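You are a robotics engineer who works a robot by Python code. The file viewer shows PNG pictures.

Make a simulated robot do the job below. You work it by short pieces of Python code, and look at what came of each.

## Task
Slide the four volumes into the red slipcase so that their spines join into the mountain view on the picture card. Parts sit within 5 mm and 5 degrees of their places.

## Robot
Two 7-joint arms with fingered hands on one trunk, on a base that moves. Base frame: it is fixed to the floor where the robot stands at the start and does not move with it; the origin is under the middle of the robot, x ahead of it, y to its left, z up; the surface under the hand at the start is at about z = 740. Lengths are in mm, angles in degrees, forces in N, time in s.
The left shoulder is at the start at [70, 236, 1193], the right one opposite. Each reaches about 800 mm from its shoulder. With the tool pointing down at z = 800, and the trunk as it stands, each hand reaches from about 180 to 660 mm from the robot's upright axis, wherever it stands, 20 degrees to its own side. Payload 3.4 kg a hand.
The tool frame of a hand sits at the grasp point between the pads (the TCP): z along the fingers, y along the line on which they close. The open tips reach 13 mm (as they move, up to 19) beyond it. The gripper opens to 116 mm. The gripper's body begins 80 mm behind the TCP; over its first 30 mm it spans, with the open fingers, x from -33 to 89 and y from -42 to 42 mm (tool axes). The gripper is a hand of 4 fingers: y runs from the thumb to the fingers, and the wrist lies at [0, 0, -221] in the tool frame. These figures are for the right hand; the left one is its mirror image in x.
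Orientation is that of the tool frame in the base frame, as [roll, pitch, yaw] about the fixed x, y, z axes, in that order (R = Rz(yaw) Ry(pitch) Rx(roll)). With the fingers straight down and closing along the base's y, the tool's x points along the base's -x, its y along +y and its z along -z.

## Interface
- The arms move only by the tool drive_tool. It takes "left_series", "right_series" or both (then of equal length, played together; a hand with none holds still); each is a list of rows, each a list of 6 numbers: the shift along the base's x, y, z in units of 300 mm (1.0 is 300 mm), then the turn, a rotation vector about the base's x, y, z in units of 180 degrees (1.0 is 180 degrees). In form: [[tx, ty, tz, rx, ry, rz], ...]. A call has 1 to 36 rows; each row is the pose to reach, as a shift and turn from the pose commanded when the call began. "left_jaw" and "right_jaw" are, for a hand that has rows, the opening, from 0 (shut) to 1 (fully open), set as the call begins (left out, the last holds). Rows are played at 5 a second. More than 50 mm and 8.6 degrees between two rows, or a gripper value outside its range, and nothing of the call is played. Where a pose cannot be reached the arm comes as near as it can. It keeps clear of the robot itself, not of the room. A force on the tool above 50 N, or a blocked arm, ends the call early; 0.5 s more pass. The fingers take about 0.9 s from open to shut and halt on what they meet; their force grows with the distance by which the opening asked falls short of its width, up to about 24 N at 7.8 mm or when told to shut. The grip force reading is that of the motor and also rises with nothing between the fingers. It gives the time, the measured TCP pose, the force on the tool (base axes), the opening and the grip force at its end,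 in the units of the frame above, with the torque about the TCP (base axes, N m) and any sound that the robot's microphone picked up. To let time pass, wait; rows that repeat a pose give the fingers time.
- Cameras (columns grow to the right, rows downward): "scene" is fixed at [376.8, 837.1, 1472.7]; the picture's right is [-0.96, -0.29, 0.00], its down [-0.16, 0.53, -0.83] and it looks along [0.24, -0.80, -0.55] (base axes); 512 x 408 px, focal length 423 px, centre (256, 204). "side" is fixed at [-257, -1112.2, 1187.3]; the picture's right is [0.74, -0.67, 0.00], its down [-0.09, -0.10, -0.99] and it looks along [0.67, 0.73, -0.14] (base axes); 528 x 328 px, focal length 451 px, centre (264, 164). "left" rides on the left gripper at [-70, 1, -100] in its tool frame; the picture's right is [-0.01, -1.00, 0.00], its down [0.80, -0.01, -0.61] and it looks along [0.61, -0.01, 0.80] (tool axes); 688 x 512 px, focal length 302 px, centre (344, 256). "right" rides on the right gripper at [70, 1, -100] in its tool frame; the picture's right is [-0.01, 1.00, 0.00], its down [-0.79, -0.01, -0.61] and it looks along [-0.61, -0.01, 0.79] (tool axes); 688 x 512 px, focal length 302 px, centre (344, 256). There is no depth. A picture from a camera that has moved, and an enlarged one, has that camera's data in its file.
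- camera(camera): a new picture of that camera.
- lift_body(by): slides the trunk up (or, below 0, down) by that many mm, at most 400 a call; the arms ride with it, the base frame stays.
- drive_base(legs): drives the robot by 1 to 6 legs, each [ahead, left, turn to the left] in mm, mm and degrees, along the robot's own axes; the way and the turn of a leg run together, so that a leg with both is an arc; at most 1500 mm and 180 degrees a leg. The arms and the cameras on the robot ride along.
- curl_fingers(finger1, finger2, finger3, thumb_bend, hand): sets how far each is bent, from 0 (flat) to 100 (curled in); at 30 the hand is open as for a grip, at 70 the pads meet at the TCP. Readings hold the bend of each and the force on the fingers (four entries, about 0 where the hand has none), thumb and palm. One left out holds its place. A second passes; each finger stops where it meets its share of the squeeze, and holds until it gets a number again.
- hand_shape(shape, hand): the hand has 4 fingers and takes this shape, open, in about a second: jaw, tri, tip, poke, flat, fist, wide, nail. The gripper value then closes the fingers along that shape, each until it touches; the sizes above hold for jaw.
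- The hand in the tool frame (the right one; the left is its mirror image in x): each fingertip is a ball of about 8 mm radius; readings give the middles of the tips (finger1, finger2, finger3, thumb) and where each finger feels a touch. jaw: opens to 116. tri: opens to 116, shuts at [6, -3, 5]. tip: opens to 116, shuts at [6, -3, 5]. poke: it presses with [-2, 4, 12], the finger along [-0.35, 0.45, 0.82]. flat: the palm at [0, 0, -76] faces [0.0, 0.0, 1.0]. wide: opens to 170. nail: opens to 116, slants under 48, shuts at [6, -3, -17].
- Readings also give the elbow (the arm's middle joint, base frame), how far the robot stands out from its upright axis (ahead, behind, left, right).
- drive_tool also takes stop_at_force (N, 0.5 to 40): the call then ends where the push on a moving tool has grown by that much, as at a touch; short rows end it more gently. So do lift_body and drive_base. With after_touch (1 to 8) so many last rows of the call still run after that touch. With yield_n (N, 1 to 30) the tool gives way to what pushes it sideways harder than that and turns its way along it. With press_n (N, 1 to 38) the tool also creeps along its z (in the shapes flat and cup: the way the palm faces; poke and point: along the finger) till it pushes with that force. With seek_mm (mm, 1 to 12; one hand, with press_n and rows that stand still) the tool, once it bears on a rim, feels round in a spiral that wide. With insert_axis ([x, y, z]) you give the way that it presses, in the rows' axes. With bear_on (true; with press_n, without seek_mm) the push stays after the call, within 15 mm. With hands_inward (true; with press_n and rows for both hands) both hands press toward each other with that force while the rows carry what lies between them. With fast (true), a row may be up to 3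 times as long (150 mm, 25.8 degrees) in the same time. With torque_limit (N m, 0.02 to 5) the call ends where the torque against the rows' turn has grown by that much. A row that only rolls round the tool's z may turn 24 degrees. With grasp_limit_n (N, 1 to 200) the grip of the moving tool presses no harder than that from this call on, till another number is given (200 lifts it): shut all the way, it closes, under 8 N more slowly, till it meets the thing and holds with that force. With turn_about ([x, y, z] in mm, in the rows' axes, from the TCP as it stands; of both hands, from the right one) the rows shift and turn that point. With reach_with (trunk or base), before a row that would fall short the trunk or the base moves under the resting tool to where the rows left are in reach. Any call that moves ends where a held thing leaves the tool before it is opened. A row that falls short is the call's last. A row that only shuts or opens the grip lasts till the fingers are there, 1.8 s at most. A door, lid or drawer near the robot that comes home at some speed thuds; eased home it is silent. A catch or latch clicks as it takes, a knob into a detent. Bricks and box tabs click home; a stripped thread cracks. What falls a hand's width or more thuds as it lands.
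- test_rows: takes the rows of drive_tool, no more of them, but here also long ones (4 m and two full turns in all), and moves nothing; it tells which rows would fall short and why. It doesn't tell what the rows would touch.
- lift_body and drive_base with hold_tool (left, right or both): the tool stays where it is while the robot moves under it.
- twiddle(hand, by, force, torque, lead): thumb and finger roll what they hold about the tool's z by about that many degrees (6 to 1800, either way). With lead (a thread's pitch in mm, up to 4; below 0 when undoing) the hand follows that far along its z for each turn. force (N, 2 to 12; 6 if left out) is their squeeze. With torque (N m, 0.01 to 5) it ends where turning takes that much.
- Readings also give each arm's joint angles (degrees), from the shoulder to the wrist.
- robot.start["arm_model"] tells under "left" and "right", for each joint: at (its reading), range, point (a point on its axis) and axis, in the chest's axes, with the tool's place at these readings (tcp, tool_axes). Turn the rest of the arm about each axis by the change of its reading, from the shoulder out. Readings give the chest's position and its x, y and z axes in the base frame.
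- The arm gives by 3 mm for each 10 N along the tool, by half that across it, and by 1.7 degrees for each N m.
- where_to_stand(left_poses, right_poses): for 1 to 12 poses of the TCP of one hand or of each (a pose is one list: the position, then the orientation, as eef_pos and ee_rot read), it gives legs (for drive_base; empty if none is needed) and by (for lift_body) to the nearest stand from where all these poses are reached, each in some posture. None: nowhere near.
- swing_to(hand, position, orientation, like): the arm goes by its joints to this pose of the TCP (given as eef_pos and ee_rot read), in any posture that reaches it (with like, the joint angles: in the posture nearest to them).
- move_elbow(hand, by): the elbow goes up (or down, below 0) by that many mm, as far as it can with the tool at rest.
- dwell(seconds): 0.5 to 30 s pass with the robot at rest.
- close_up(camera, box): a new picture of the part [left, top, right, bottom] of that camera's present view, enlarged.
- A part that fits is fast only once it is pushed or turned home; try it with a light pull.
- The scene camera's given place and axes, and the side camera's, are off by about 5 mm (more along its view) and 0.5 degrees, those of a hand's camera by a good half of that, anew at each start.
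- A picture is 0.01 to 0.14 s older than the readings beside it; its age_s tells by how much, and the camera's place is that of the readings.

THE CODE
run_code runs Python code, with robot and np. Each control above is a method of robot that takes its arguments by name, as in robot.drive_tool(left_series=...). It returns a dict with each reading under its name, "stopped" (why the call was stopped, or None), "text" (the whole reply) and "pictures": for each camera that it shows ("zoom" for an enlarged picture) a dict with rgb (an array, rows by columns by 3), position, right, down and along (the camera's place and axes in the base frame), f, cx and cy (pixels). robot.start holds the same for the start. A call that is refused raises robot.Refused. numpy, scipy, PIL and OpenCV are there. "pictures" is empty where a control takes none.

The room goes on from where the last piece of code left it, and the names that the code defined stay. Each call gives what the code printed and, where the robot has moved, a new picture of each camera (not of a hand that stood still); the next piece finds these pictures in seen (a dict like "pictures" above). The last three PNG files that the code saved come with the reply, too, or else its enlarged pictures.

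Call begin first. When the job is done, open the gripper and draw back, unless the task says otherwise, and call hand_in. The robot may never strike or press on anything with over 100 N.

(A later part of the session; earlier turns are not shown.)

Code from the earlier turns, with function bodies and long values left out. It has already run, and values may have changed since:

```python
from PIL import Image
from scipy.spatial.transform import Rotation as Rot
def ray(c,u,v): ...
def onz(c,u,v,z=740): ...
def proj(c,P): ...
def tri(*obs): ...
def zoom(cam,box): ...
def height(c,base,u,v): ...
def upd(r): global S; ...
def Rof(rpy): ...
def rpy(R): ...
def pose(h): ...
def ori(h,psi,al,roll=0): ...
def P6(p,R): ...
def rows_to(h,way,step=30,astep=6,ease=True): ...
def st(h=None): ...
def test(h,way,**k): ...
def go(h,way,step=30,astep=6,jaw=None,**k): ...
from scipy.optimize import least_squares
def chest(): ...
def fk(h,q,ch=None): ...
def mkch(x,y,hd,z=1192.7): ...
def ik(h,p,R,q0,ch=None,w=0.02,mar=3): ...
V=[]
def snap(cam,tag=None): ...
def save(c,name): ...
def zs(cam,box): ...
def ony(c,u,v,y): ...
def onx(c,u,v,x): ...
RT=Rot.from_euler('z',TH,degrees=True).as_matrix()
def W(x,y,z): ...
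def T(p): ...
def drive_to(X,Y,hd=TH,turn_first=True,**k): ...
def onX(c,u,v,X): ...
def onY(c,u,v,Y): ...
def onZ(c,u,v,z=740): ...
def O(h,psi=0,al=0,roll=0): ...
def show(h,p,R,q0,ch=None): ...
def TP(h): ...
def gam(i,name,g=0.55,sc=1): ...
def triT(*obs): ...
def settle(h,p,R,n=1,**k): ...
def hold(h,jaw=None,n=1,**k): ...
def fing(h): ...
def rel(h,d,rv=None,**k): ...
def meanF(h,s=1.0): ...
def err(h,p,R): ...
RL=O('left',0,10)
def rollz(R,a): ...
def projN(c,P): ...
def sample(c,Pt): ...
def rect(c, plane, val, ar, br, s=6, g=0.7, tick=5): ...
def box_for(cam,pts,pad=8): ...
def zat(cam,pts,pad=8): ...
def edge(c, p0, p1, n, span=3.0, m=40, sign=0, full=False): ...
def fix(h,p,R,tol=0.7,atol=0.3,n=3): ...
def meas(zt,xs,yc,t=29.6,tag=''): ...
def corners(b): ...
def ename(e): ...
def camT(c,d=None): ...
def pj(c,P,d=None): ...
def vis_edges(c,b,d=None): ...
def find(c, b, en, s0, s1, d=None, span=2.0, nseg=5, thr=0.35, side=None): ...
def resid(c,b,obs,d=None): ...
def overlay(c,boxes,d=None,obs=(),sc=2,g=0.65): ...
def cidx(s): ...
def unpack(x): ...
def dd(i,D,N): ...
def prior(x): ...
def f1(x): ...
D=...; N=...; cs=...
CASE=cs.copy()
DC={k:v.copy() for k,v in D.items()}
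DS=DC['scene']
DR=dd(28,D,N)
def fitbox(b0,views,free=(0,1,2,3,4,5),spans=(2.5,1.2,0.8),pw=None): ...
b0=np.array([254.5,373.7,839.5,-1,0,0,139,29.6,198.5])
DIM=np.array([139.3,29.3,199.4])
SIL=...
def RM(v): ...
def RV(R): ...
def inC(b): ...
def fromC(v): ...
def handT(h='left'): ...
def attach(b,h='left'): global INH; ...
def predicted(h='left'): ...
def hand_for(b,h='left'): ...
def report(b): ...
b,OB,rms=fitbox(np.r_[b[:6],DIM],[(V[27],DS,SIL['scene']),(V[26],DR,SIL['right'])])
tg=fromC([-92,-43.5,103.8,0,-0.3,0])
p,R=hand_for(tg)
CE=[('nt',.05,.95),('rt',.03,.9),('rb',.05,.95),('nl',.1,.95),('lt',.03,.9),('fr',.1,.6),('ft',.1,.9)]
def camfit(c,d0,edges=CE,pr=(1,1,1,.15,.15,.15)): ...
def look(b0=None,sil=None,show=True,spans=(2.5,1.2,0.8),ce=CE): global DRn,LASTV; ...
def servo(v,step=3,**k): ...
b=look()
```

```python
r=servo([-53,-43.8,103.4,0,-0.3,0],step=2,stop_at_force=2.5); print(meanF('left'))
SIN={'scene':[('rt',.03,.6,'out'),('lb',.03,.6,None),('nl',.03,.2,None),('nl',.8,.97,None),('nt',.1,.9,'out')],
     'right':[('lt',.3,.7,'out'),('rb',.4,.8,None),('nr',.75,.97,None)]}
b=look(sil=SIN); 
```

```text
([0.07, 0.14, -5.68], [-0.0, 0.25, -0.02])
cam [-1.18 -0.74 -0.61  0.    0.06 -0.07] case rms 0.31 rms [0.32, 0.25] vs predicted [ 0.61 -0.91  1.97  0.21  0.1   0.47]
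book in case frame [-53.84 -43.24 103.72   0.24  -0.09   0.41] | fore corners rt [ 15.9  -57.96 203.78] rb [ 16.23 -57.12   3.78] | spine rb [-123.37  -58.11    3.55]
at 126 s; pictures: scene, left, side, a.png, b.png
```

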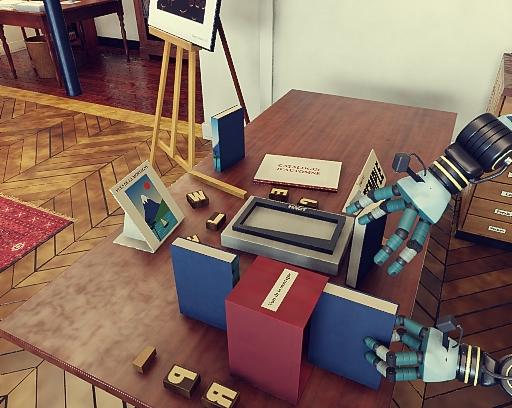

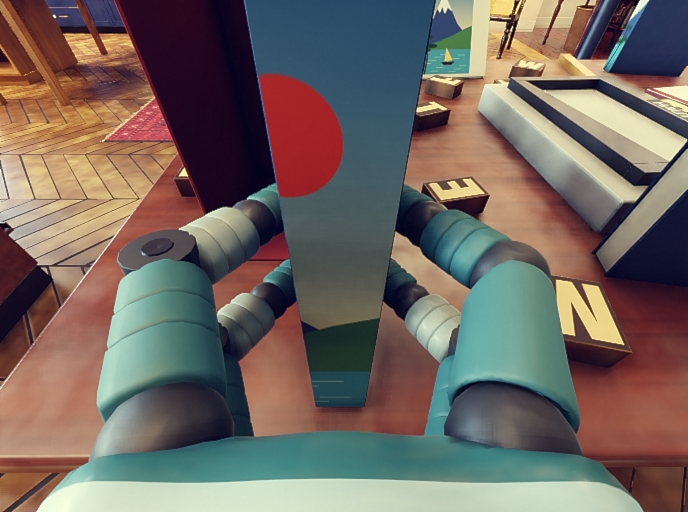

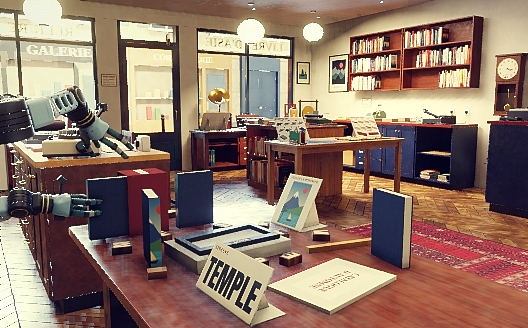

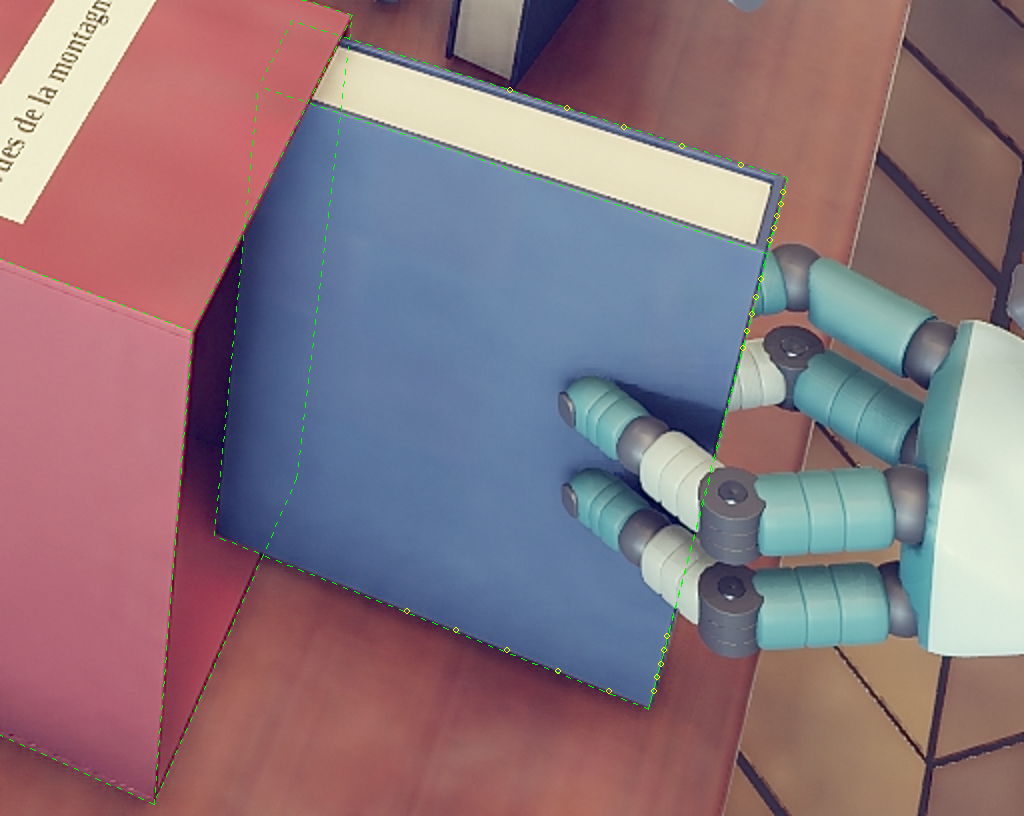

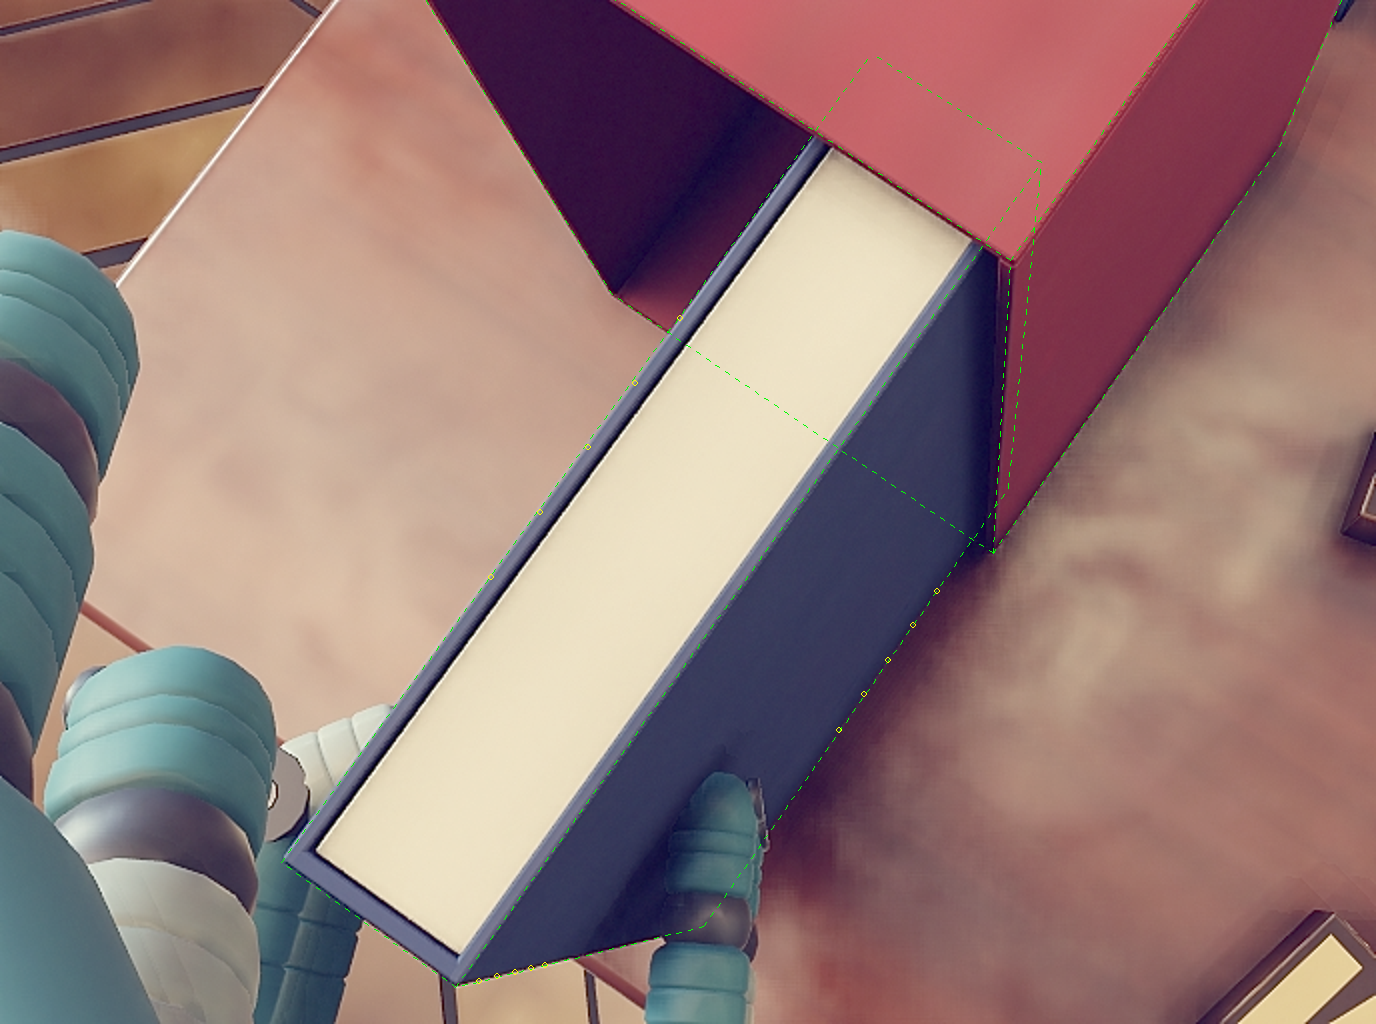

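```python
attach(b)
tv=[19,-44.6,103.4,0,-0.2,0]
r=servo(tv,step=4,stop_at_force=2.5); print(meanF('left'))
SIN2={'scene':[('rt',.02,.25,'out'),('lb',.02,.3,None),('nl',.03,.2,None),('nl',.8,.97,None),('nt',.1,.9,'out'),('nr',.8,.97,'out')],
     'right':[('lt',.02,.32,'out'),('rb',.25,.34,None),('nr',.75,.97,None),('nt',.1,.9,'out')]}
b=look(fromC(tv),sil=SIN2); attach(b)
```

```text
([0.07, -0.19, -5.95], [-0.0, 0.24, -0.01])
cam [-1.24 -0.98 -0.59 -0.02  0.06 -0.03] case rms 0.33 rms [0.52, 0.65] vs predicted [-0.22 -0.81  1.23 -0.01 -0.4   0.55]
book in case frame [ 18.79 -45.41 104.63  -0.01  -0.6    0.55] | fore corners rt [ 87.67 -59.53 205.36] rb [ 89.78 -59.55   5.38] | spine rb [-49.81 -60.89   3.9 ]
at 131 s; pictures: scene, left, side, a.png, b.png
```

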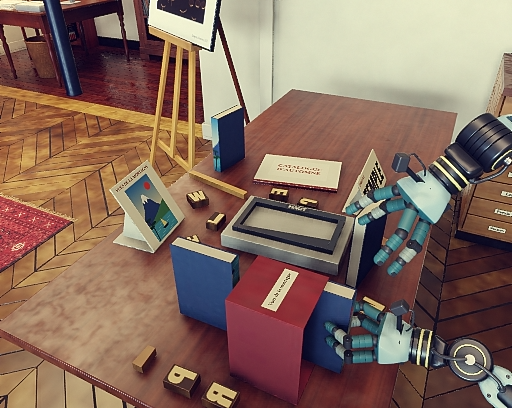

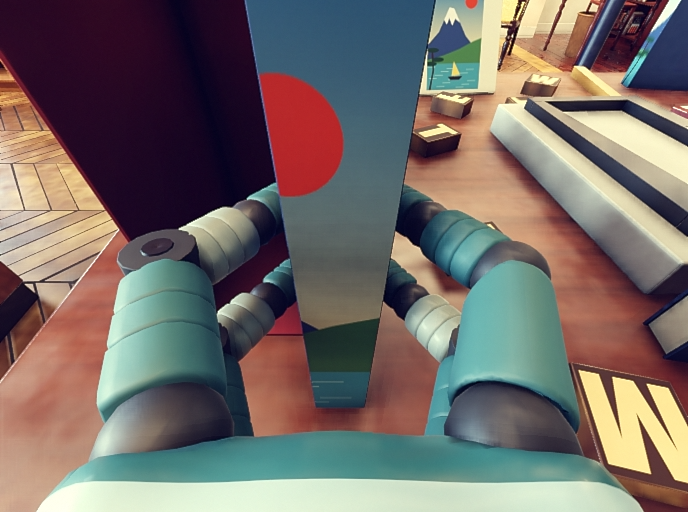

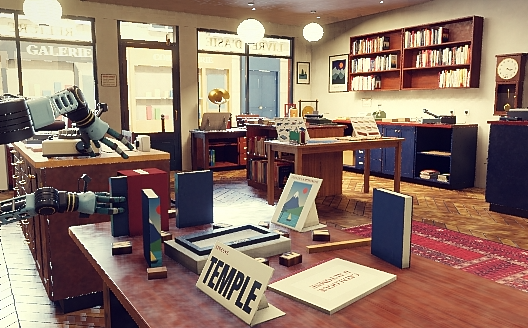

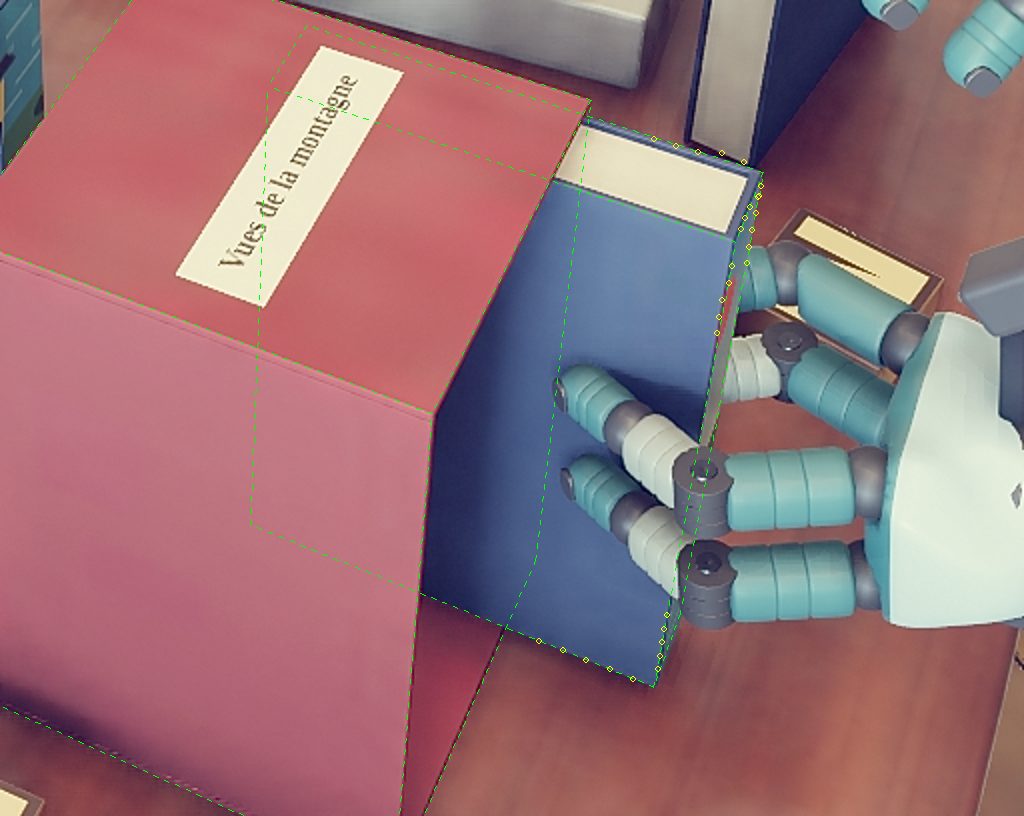

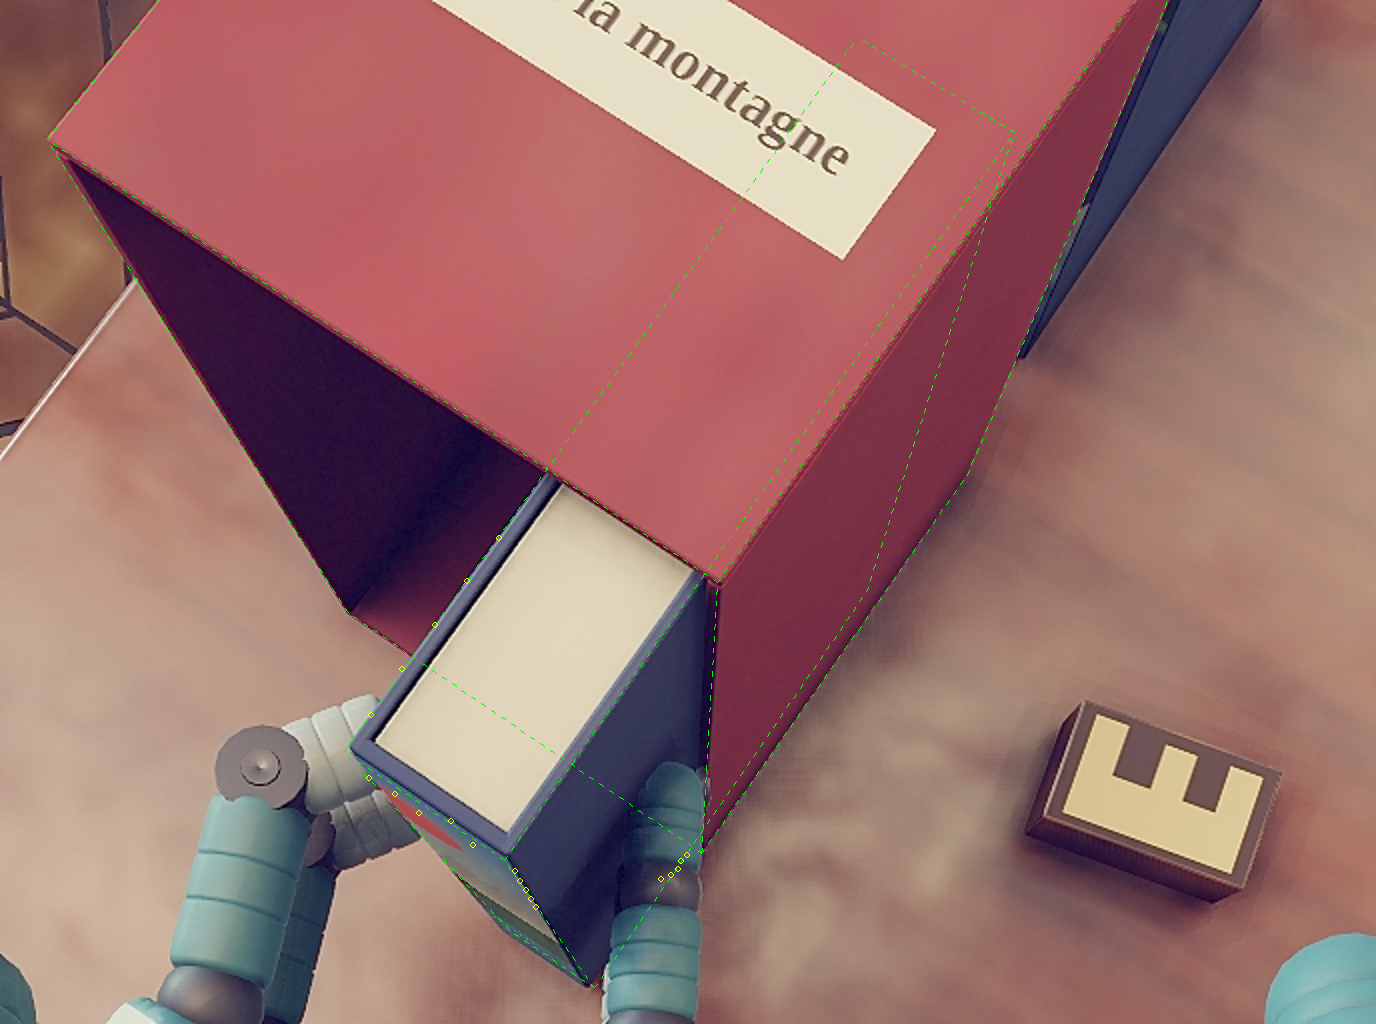

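```python
SIN2={'scene':[('rt',.02,.25,None),('lb',.02,.3,None),('nl',.03,.18,None),('nl',.65,.97,None),('nr',.85,.97,None)],
     'right':[('lt',.1,.32,None),('nr',.03,.5,None),('nr',.5,.97,None),('nb',.1,.9,None),('nl',.03,.25,None),('nl',.88,.98,None)]}
b=look(fromC(tv),sil=SIN2,show=False); attach(b)
for k in range(3):
    rel('left',[0,-0.6,0]); print(meanF('left'))
b=look(b,sil=SIN2); attach(b)
```

```text
cam [-1.24 -0.95 -0.62 -0.01  0.06 -0.03] case rms 0.33 rms [0.18, 0.33] vs predicted [-0.6  -2.25 -2.11 -0.97  0.19 -0.64]
book in case frame [ 18.41 -46.85 101.29  -0.97  -0.01  -0.64] | fore corners rt [ 88.04 -60.73 201.55] rb [ 88.05 -64.13   1.57] | spine rb [-51.54 -62.57   1.54]
([-0.16, 0.07, -5.96], [-0.04, 0.25, -0.01])
([-0.45, 0.67, -5.93], [-0.02, 0.25, 0.04])
([-0.19, 0.65, -5.47], [-0.07, 0.22, 0.01])
cam [-3.03 -1.92 -0.47 -0.03  0.11  0.39] case rms 0.28 rms [0.21, 0.47] vs predicted [ 0.33 -1.17  1.32 -0.34  0.12  0.16]
book in case frame [ 18.75 -48.02 102.61  -1.31   0.12  -0.48] | fore corners rt [ 88.64 -61.11 202.79] rb [ 88.22 -65.69   2.84] | spine rb [-51.38 -64.52   3.11]
at 135 s; pictures: scene, side, a.png, b.png
```

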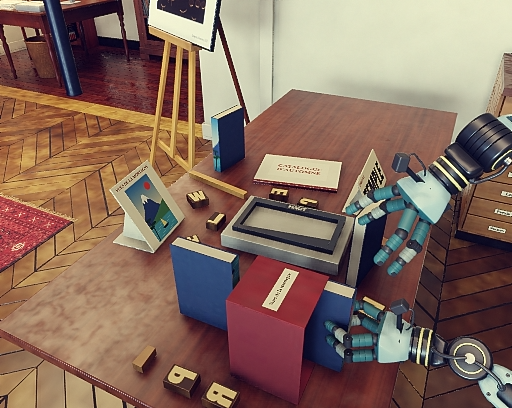

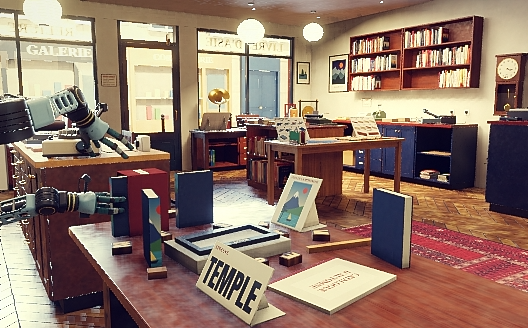

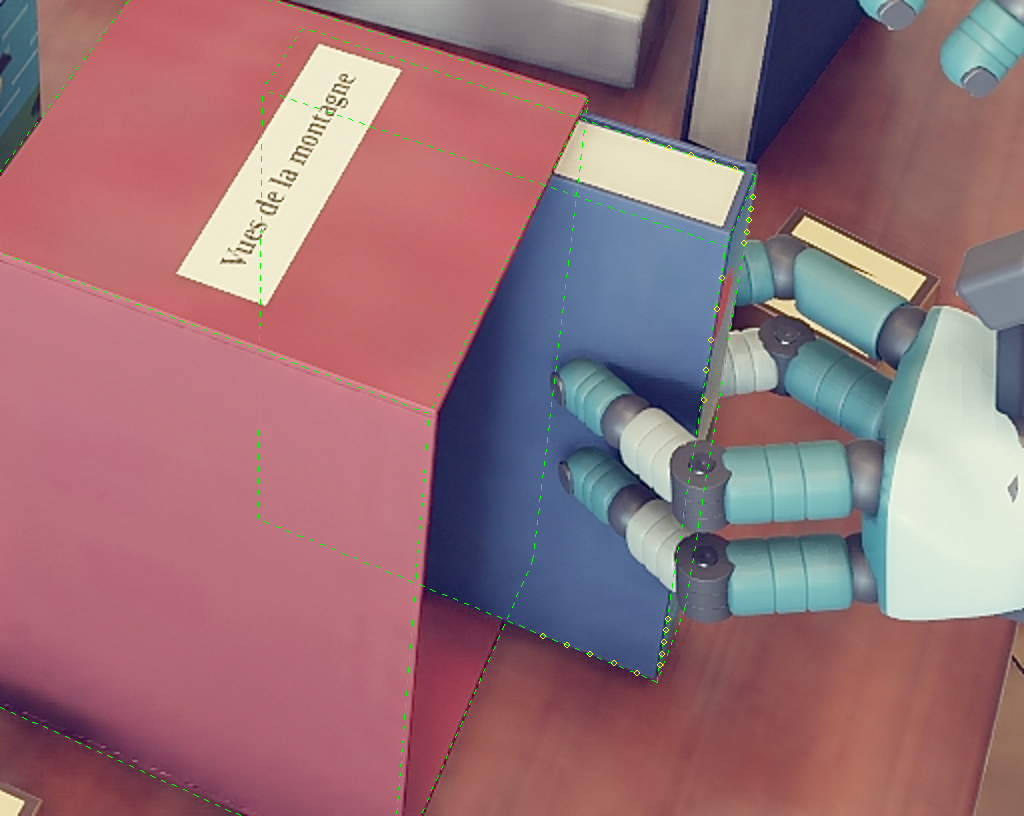

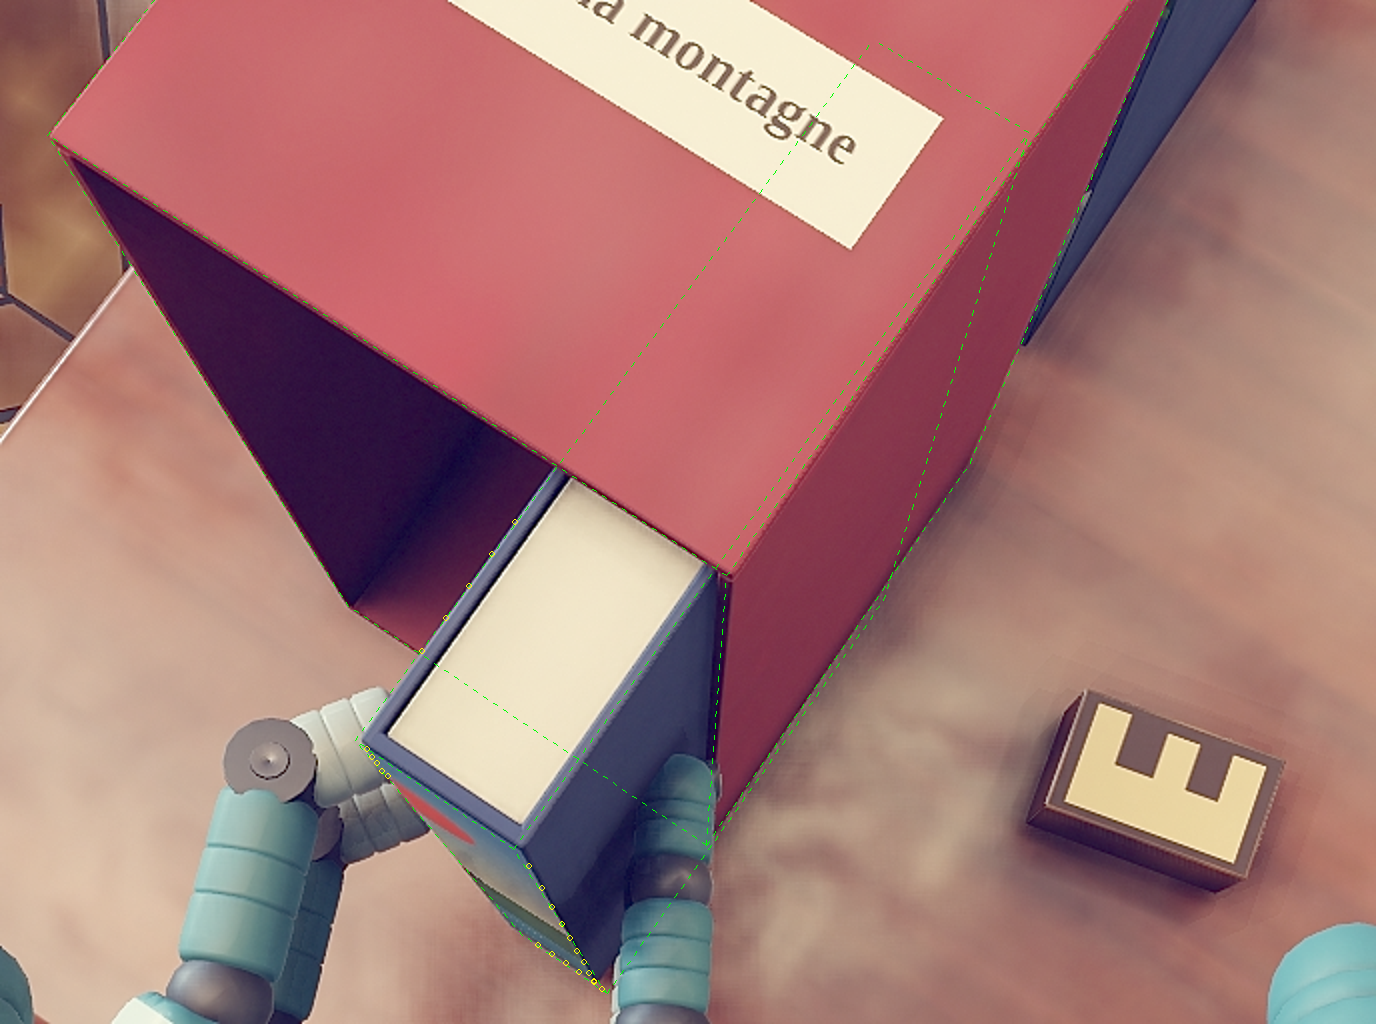

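```python
for k in range(6):
    rel('left',[0,0,-0.7]); f,m=meanF('left',0.7); print(f,m)
    if f[2]>-2.5: break
hold('left',jaw=0.30,n=3); fing('left')
hold('left',jaw=0.42,n=2)
rel('left',[-75,0,0],step=10); print(TP('left'))
k=zoom('right',box_for('right',np.r_[corners(CASE)[0],corners(b)[0]],14)); overlay(k,[CASE],DR+np.array([-1.22,-.75,-.58,0,.07,-.07])).save('a.png')
```

```text
[-0.11, 0.19, -5.72] [0.01, 0.24, -0.01]
[0.39, -0.33, -5.53] [-0.01, 0.28, 0.0]
[-0.02, 0.34, -5.52] [0.02, 0.2, 0.0]
[0.2, -0.2, -5.17] [-0.01, 0.19, 0.0]
[-0.19, -0.54, -3.22] [-0.08, 0.18, -0.05]
[-0.07, 0.43, -0.89] [-0.04, 0.16, -0.02]
left w 33.7 g 0.0 ff [0.1, 0.1, 0.0, 0.0, 0.0, 0.0] tips [[-19.2, 24.9, 5.0], [18.7, 24.7, 5.6], [19.5, -24.8, 4.0], [-19.4, -25.1, 4.9]] F [ 0.01 -0.61 -0.4 ] M [-0.01, 0.02, -0.02]
[246.83 369.51 848.  ]
at 148 s; pictures: scene, left, side, a.png
```

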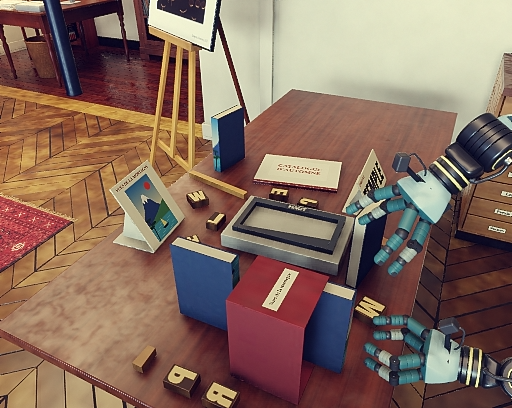

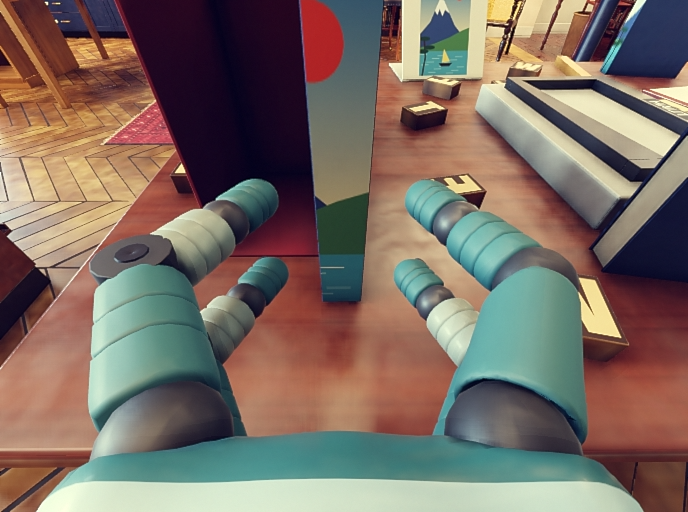

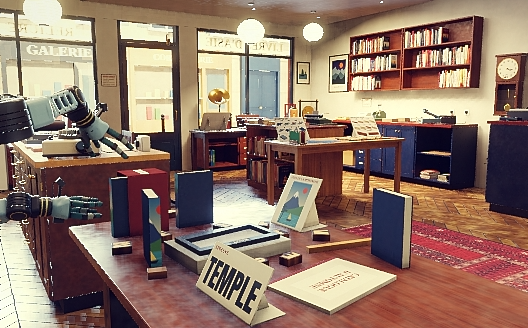

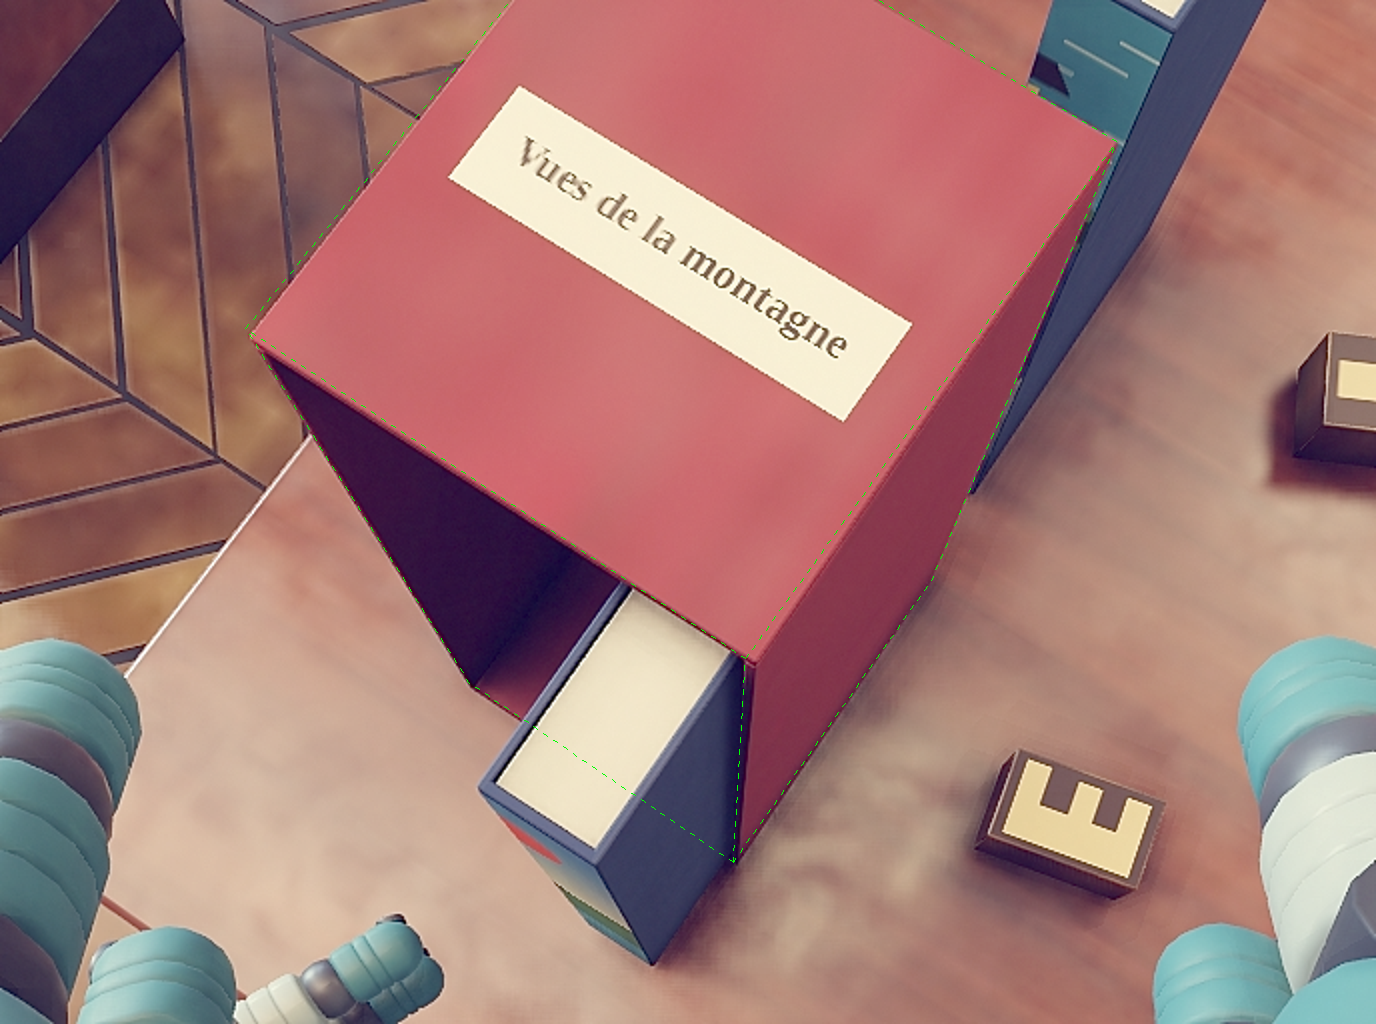

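```python
CS_E=[('lt',.05,.95,None),('nt',.05,.95,None),('rt',.05,.95,None),('ft',.05,.95,None),('lb',.05,.95,None),('nl',.05,.95,None),('fl',.05,.95,None)]
def casefit(spans=(3,1.5,1.0),set_=True):
    global CASE
    i=zoom('scene',[205,245,350,408])
    c,OB,rms=fitbox(CASE,[(i,DS,CS_E)],free=(0,1,5),spans=spans)
    print('case',c[[0,1,5]],'moved',(c-CASE)[[0,1,5]],rms)
    if set_: CASE=c
    return i,OB
CASE0=CASE.copy()
casefit()
hold('left',jaw=0.0,n=2,grasp_limit_n=8)
y0=TP('left')[1]
go('left',[(W(270,y0,810),RL)],step=10); print(TP('left')); fing('left')
r=rel('left',[30,0,0],step=2,stop_at_force=8); print(TP('left'),meanF('left'))
i,OB=casefit(); overlay(i,[CASE],DS,OB[0]).save('a.png')
```

```text
case [416.23 416.47   0.5 ] moved [-0.32 -1.    0.78] [0.21]
[269.28 370.06 811.8 ]
left w 0.0 g 7.8 ff [0.0, 0.1, 0.0, 0.0, 0.0, 0.0] tips [[-18.5, 6.4, 5.4], [19.0, 6.1, 3.9], [19.6, -6.1, 4.2], [-18.1, -4.8, 4.8]] F [1.02 1.1  0.  ] M [0.01, 0.0, 0.02]
[301.1  370.44 811.4 ] ([-2.83, 0.02, 0.89], [0.0, -0.08, 0.05])
case [416.69 416.37   0.38] moved [ 0.46 -0.1  -0.12] [0.23]
at 157 s; pictures: scene, left, side, a.png
```

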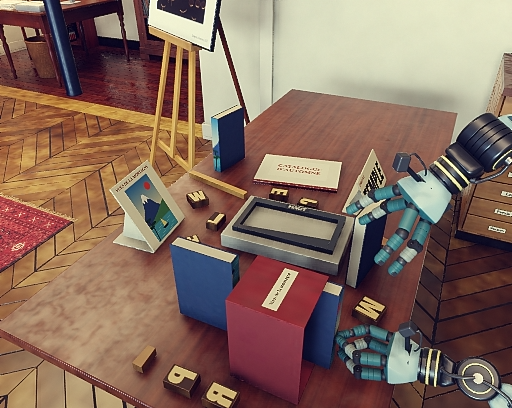

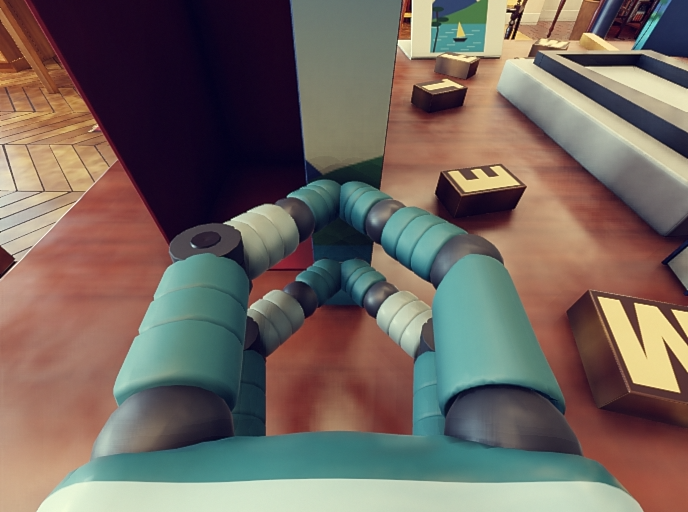

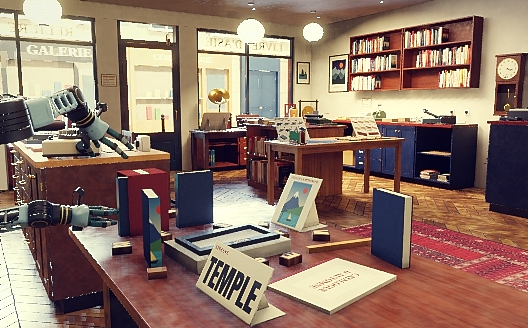

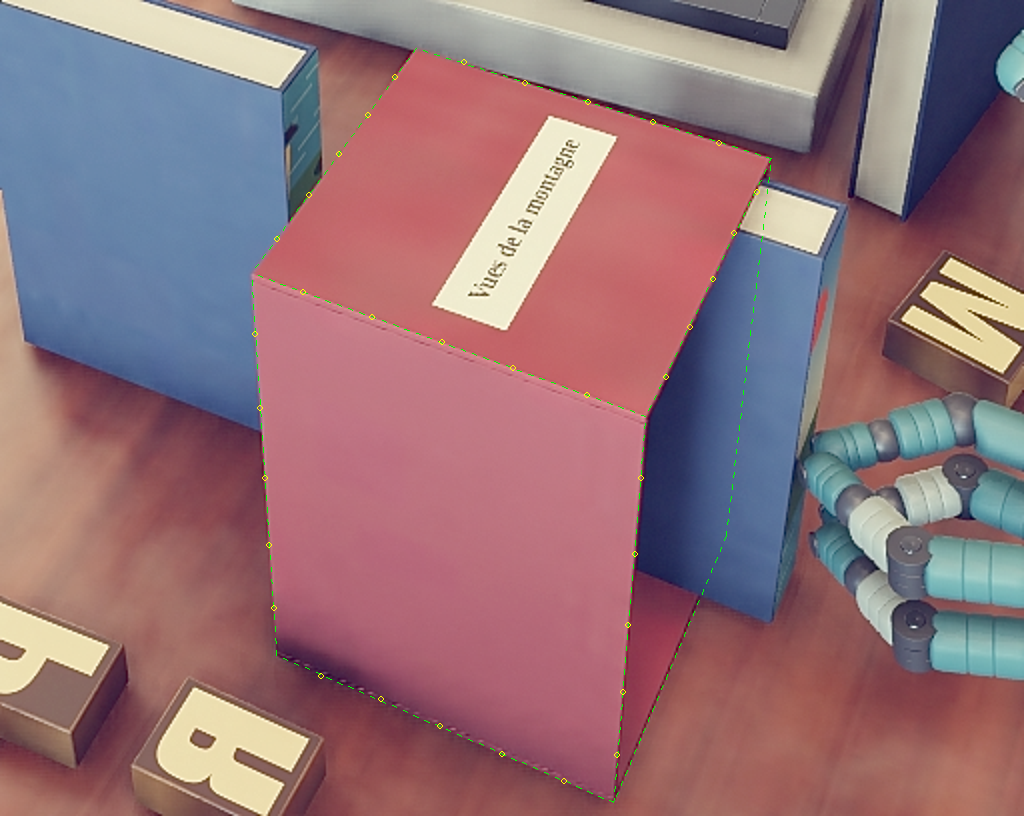

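```python
r=rel('left',[22,0.15,0],step=2,stop_at_force=6); print(TP('left'),meanF('left')); casefit()
for k in range(6):
    x0=CASE[0]; rel('left',[1.5,0,0]); print(TP('left'),meanF('left',0.6)); casefit()
    if CASE[0]-x0>0.6: break
rel('left',[-60,0,10],step=10)
i=zat('right',[(330,350,945),(330,400,945),(360,350,948),(360,400,948),(340,350,740),(340,390,740)],pad=10); gam(i,'a',0.6,2)
```

```text
[322.24 369.23 812.9 ] ([-2.98, 0.14, 0.39], [-0.02, -0.04, 0.04])
case [416.96 416.39   0.53] moved [0.27 0.02 0.15] [0.22]
[322.34 369.25 812.9 ] ([-2.66, 0.55, 0.12], [-0.02, -0.02, 0.04])
case [416.96 416.34   0.56] moved [ 0.01 -0.05  0.03] [0.22]
[325.32 369.07 812.  ] ([-2.58, 0.34, -0.57], [-0.04, -0.06, 0.08])
case [416.97 416.28   0.57] moved [ 0.01 -0.07  0.01] [0.22]
[326.03 369.09 812.2 ] ([-2.93, -0.33, -1.27], [0.03, -0.05, 0.0])
case [417.06 416.37   0.56] moved [ 0.09  0.1  -0.01] [0.2]
[328.33 369.3  812.4 ] ([-3.67, -0.2, 0.65], [-0.01, -0.07, 0.03])
case [417.83 416.28   0.71] moved [ 0.77 -0.1   0.15] [0.2]
view 29
at 167 s; pictures: scene, left, side, a.png
```

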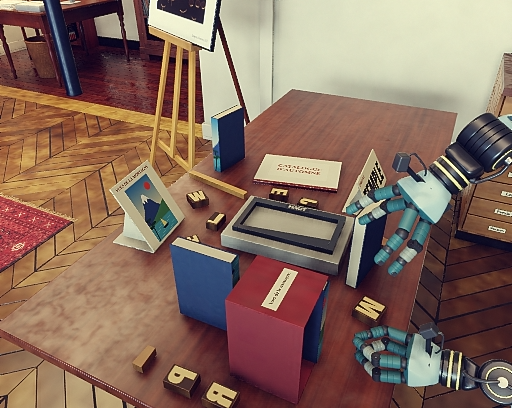

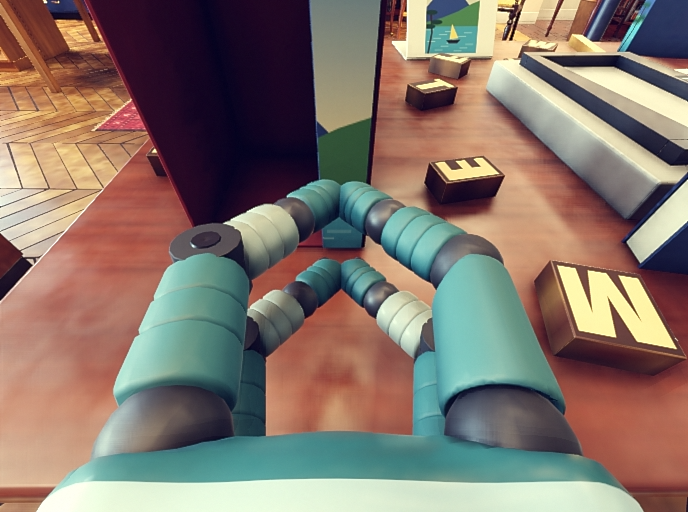

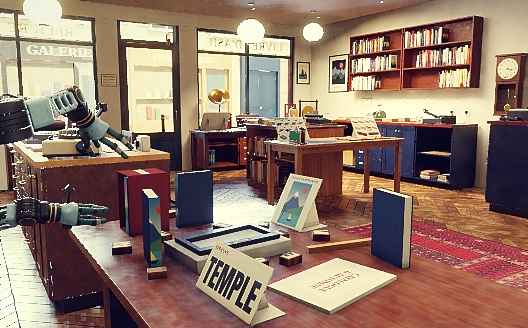

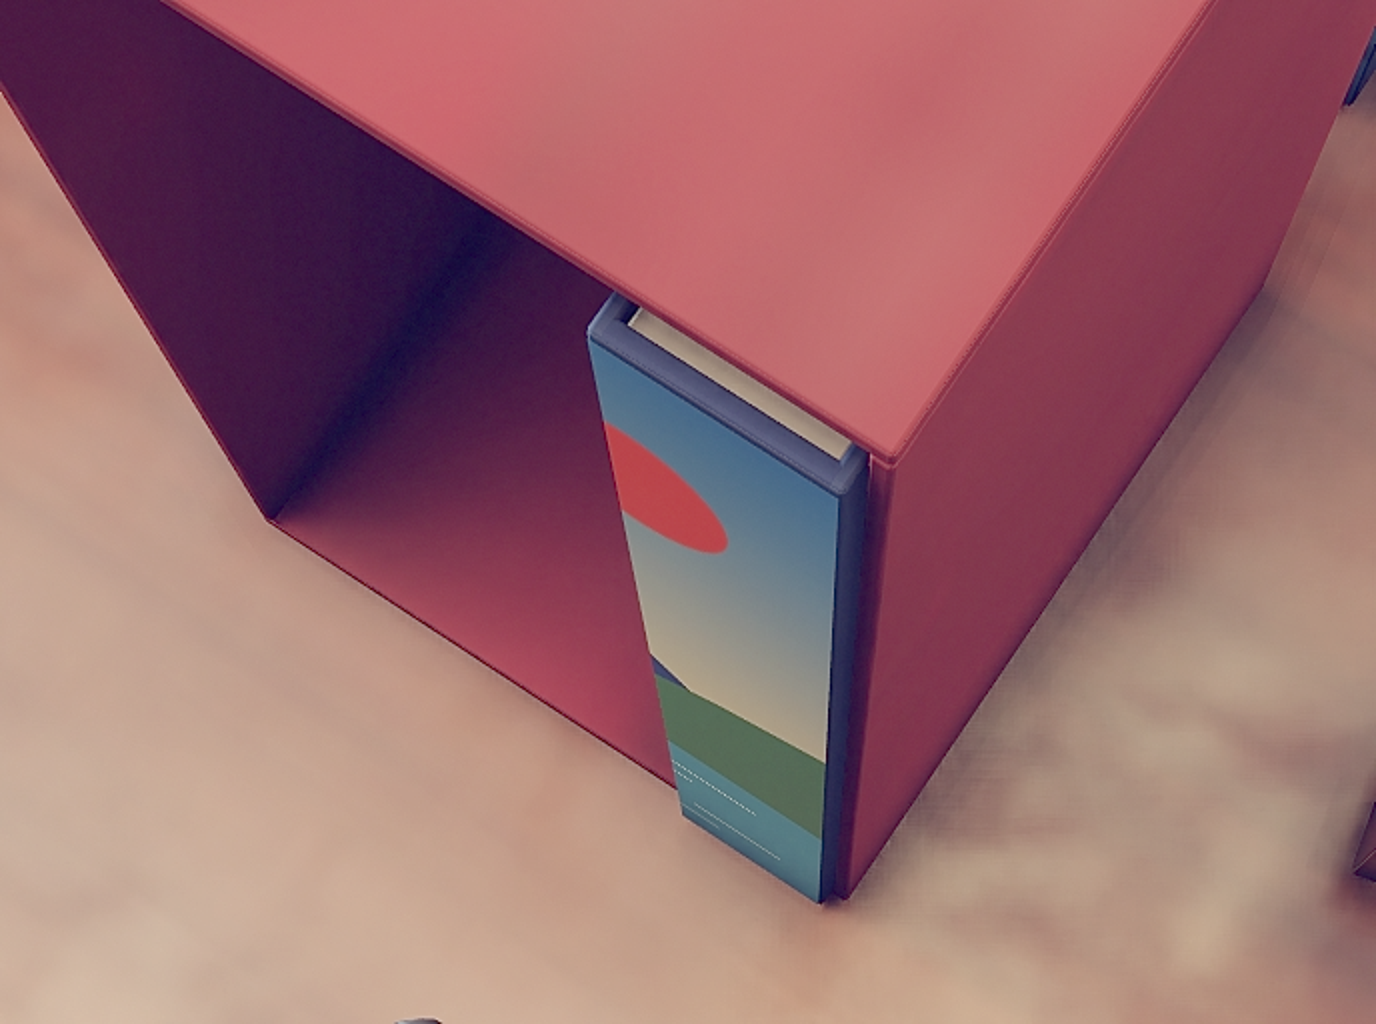

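```python
def cam_corr(c,d):
    p,A=camT(c,d); e=dict(c); e['position']=RT@p; e['right']=RT@A[:,0]; e['down']=RT@A[:,1]; e['along']=RT@A[:,2]; return e
def rectC(c,plane,val,ar,br,s=6,g=0.6,tick=5):
    # as rect, but in the case's frame (x from the mouth inward, y from the middle, z from the table)
    R=RM(CASE[3:6]); o=CASE[:3]+R@np.array([-CASE[6]/2,0,0]); o[2]=740
    e=dict(c); e['position']=RT@(R.T@(T(c['position'])-o))
    for k in ('right','down','along'): e[k]=RT@(R.T@T(c[k]))
    return rect(e,plane,val,ar,br,s,g,tick)
def rcam(ce=CE):
    global DR
    k=zoom('right',box_for('right',corners(CASE)[0],14)); d,ob=camfit(k,DR,ce); print('cam',d-DR,'rms',round(float(np.sqrt(np.mean(resid(k,CASE,ob,d)**2))),2)); return k,d,ob
DR=DR+np.array([-1.22,-.75,-.58,0,.07,-.07])
k,d,ob=rcam([('nt',.3,.95),('rt',.03,.9),('rb',.05,.95),('nl',.1,.95),('lt',.03,.9),('fr',.1,.6),('ft',.1,.9),('nb',.35,.95)])
c=cam_corr(V[29],d)
A=rectC(c,'z',202.3,(-70,-20),(-15,10),s=16); B=rectC(c,'z',2.3,(-70,-20),(-15,10),s=16); C_=rectC(c,'z',207.6,(-70,-20),(-15,10),s=16)
def stack(ims,name,hor=False):
    if hor: I=Image.new('RGB',(sum(i.width+4 for i in ims),max(i.height for i in ims)))
    else: I=Image.new('RGB',(max(i.width for i in ims),sum(i.height+4 for i in ims)))
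    o=0
    for i in ims:
        I.paste(i,(o,0) if hor else (0,o)); o+=(i.width if hor else i.height)+4
    I.save(name+'.png')
stack([A,B,C_],'a')
```

```text
cam [ 0.9   0.04 -1.12  0.07  0.08 -0.17] rms 0.25
at 167 s; pictures: a.png
```

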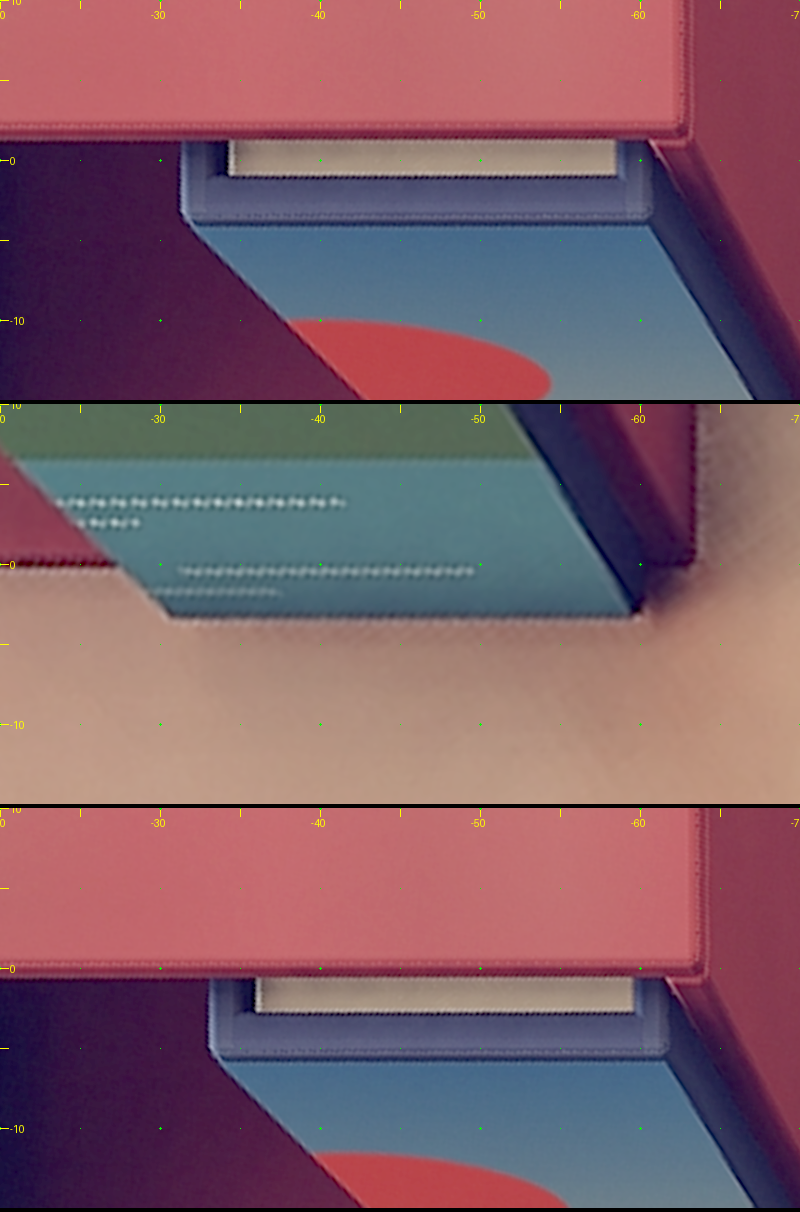

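```python
go('left',[(W(130,400,850),RL),(W(125,590,870),RL)],step=25); st('left')
go('right',[(W(200,150,1080),O('right',40,70))]); st('right')
r=drive_to(-350,380); r=drive_to(-210,380); print(TP('left'),TP('right'))
RA=O('right',79.8,90)
rows=rows_to('right',[(W(328.5,75,1030),RA),(W(328.5,75,905),RA),(W(328.5,75,960),RA),(W(250,200,960),O('right',30,90)),(W(250,400,960),O('right',0,90)),(W(250,400,905),O('right',0,90))],step=50,astep=12)
print(robot.test_rows(right_series=rows)['text'])
```

```text
left pos [226.6, 556.8, 869.2] rot [-178.9, 79.9, 170.9] F [-0.9, -0.7, 0.2] M [0.0, -0.03, 0.03] w 0.0 g 8.4 q [-44.0, 42.4, 20.8, 130.4, -11.5, -16.2, 147.4] elb [-276.0, 699.5, 936.1]
t 170.1 base [-307.4, 269.1, -10.4] chest [-302.2, 271.1, 1093.4] stopped None
right pos [221.9, 111.7, 1079.4] rot [179.8, -20.3, 30.4] F [-0.4, 0.3, -0.1] M [0.02, -0.02, 0.02] w 115.3 g 0.0 q [108.5, 27.9, -80.7, 81.9, -81.7, 90.2, -73.7] elb [-59.5, -118.6, 1176.5]
t 172.1 base [-307.4, 269.1, -10.4] chest [-302.8, 269.9, 1094.2] stopped None
legs [[-1.0572964275783008, 168.97470616716527, 0.0]] dt 1.9 now [-346.15  378.56    0.  ] -10.5 None
legs [[136.13826202248757, 2.387426262305432, 0.0]] dt 2.1 now [-213.35  381.19    0.  ] -10.5 None
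[260.72 757.36 869.8 ] [ 332.1   316.75 1080.6 ]
every row is in reach
right fingertips at the last pose, as now bent (base frame): [[323.0, 282.0, 900.0], [286.0, 288.0, 899.0], [309.0, 418.0, 899.0], [347.0, 412.0, 900.0]]
at 176 s; pictures: scene, right, left, side
```

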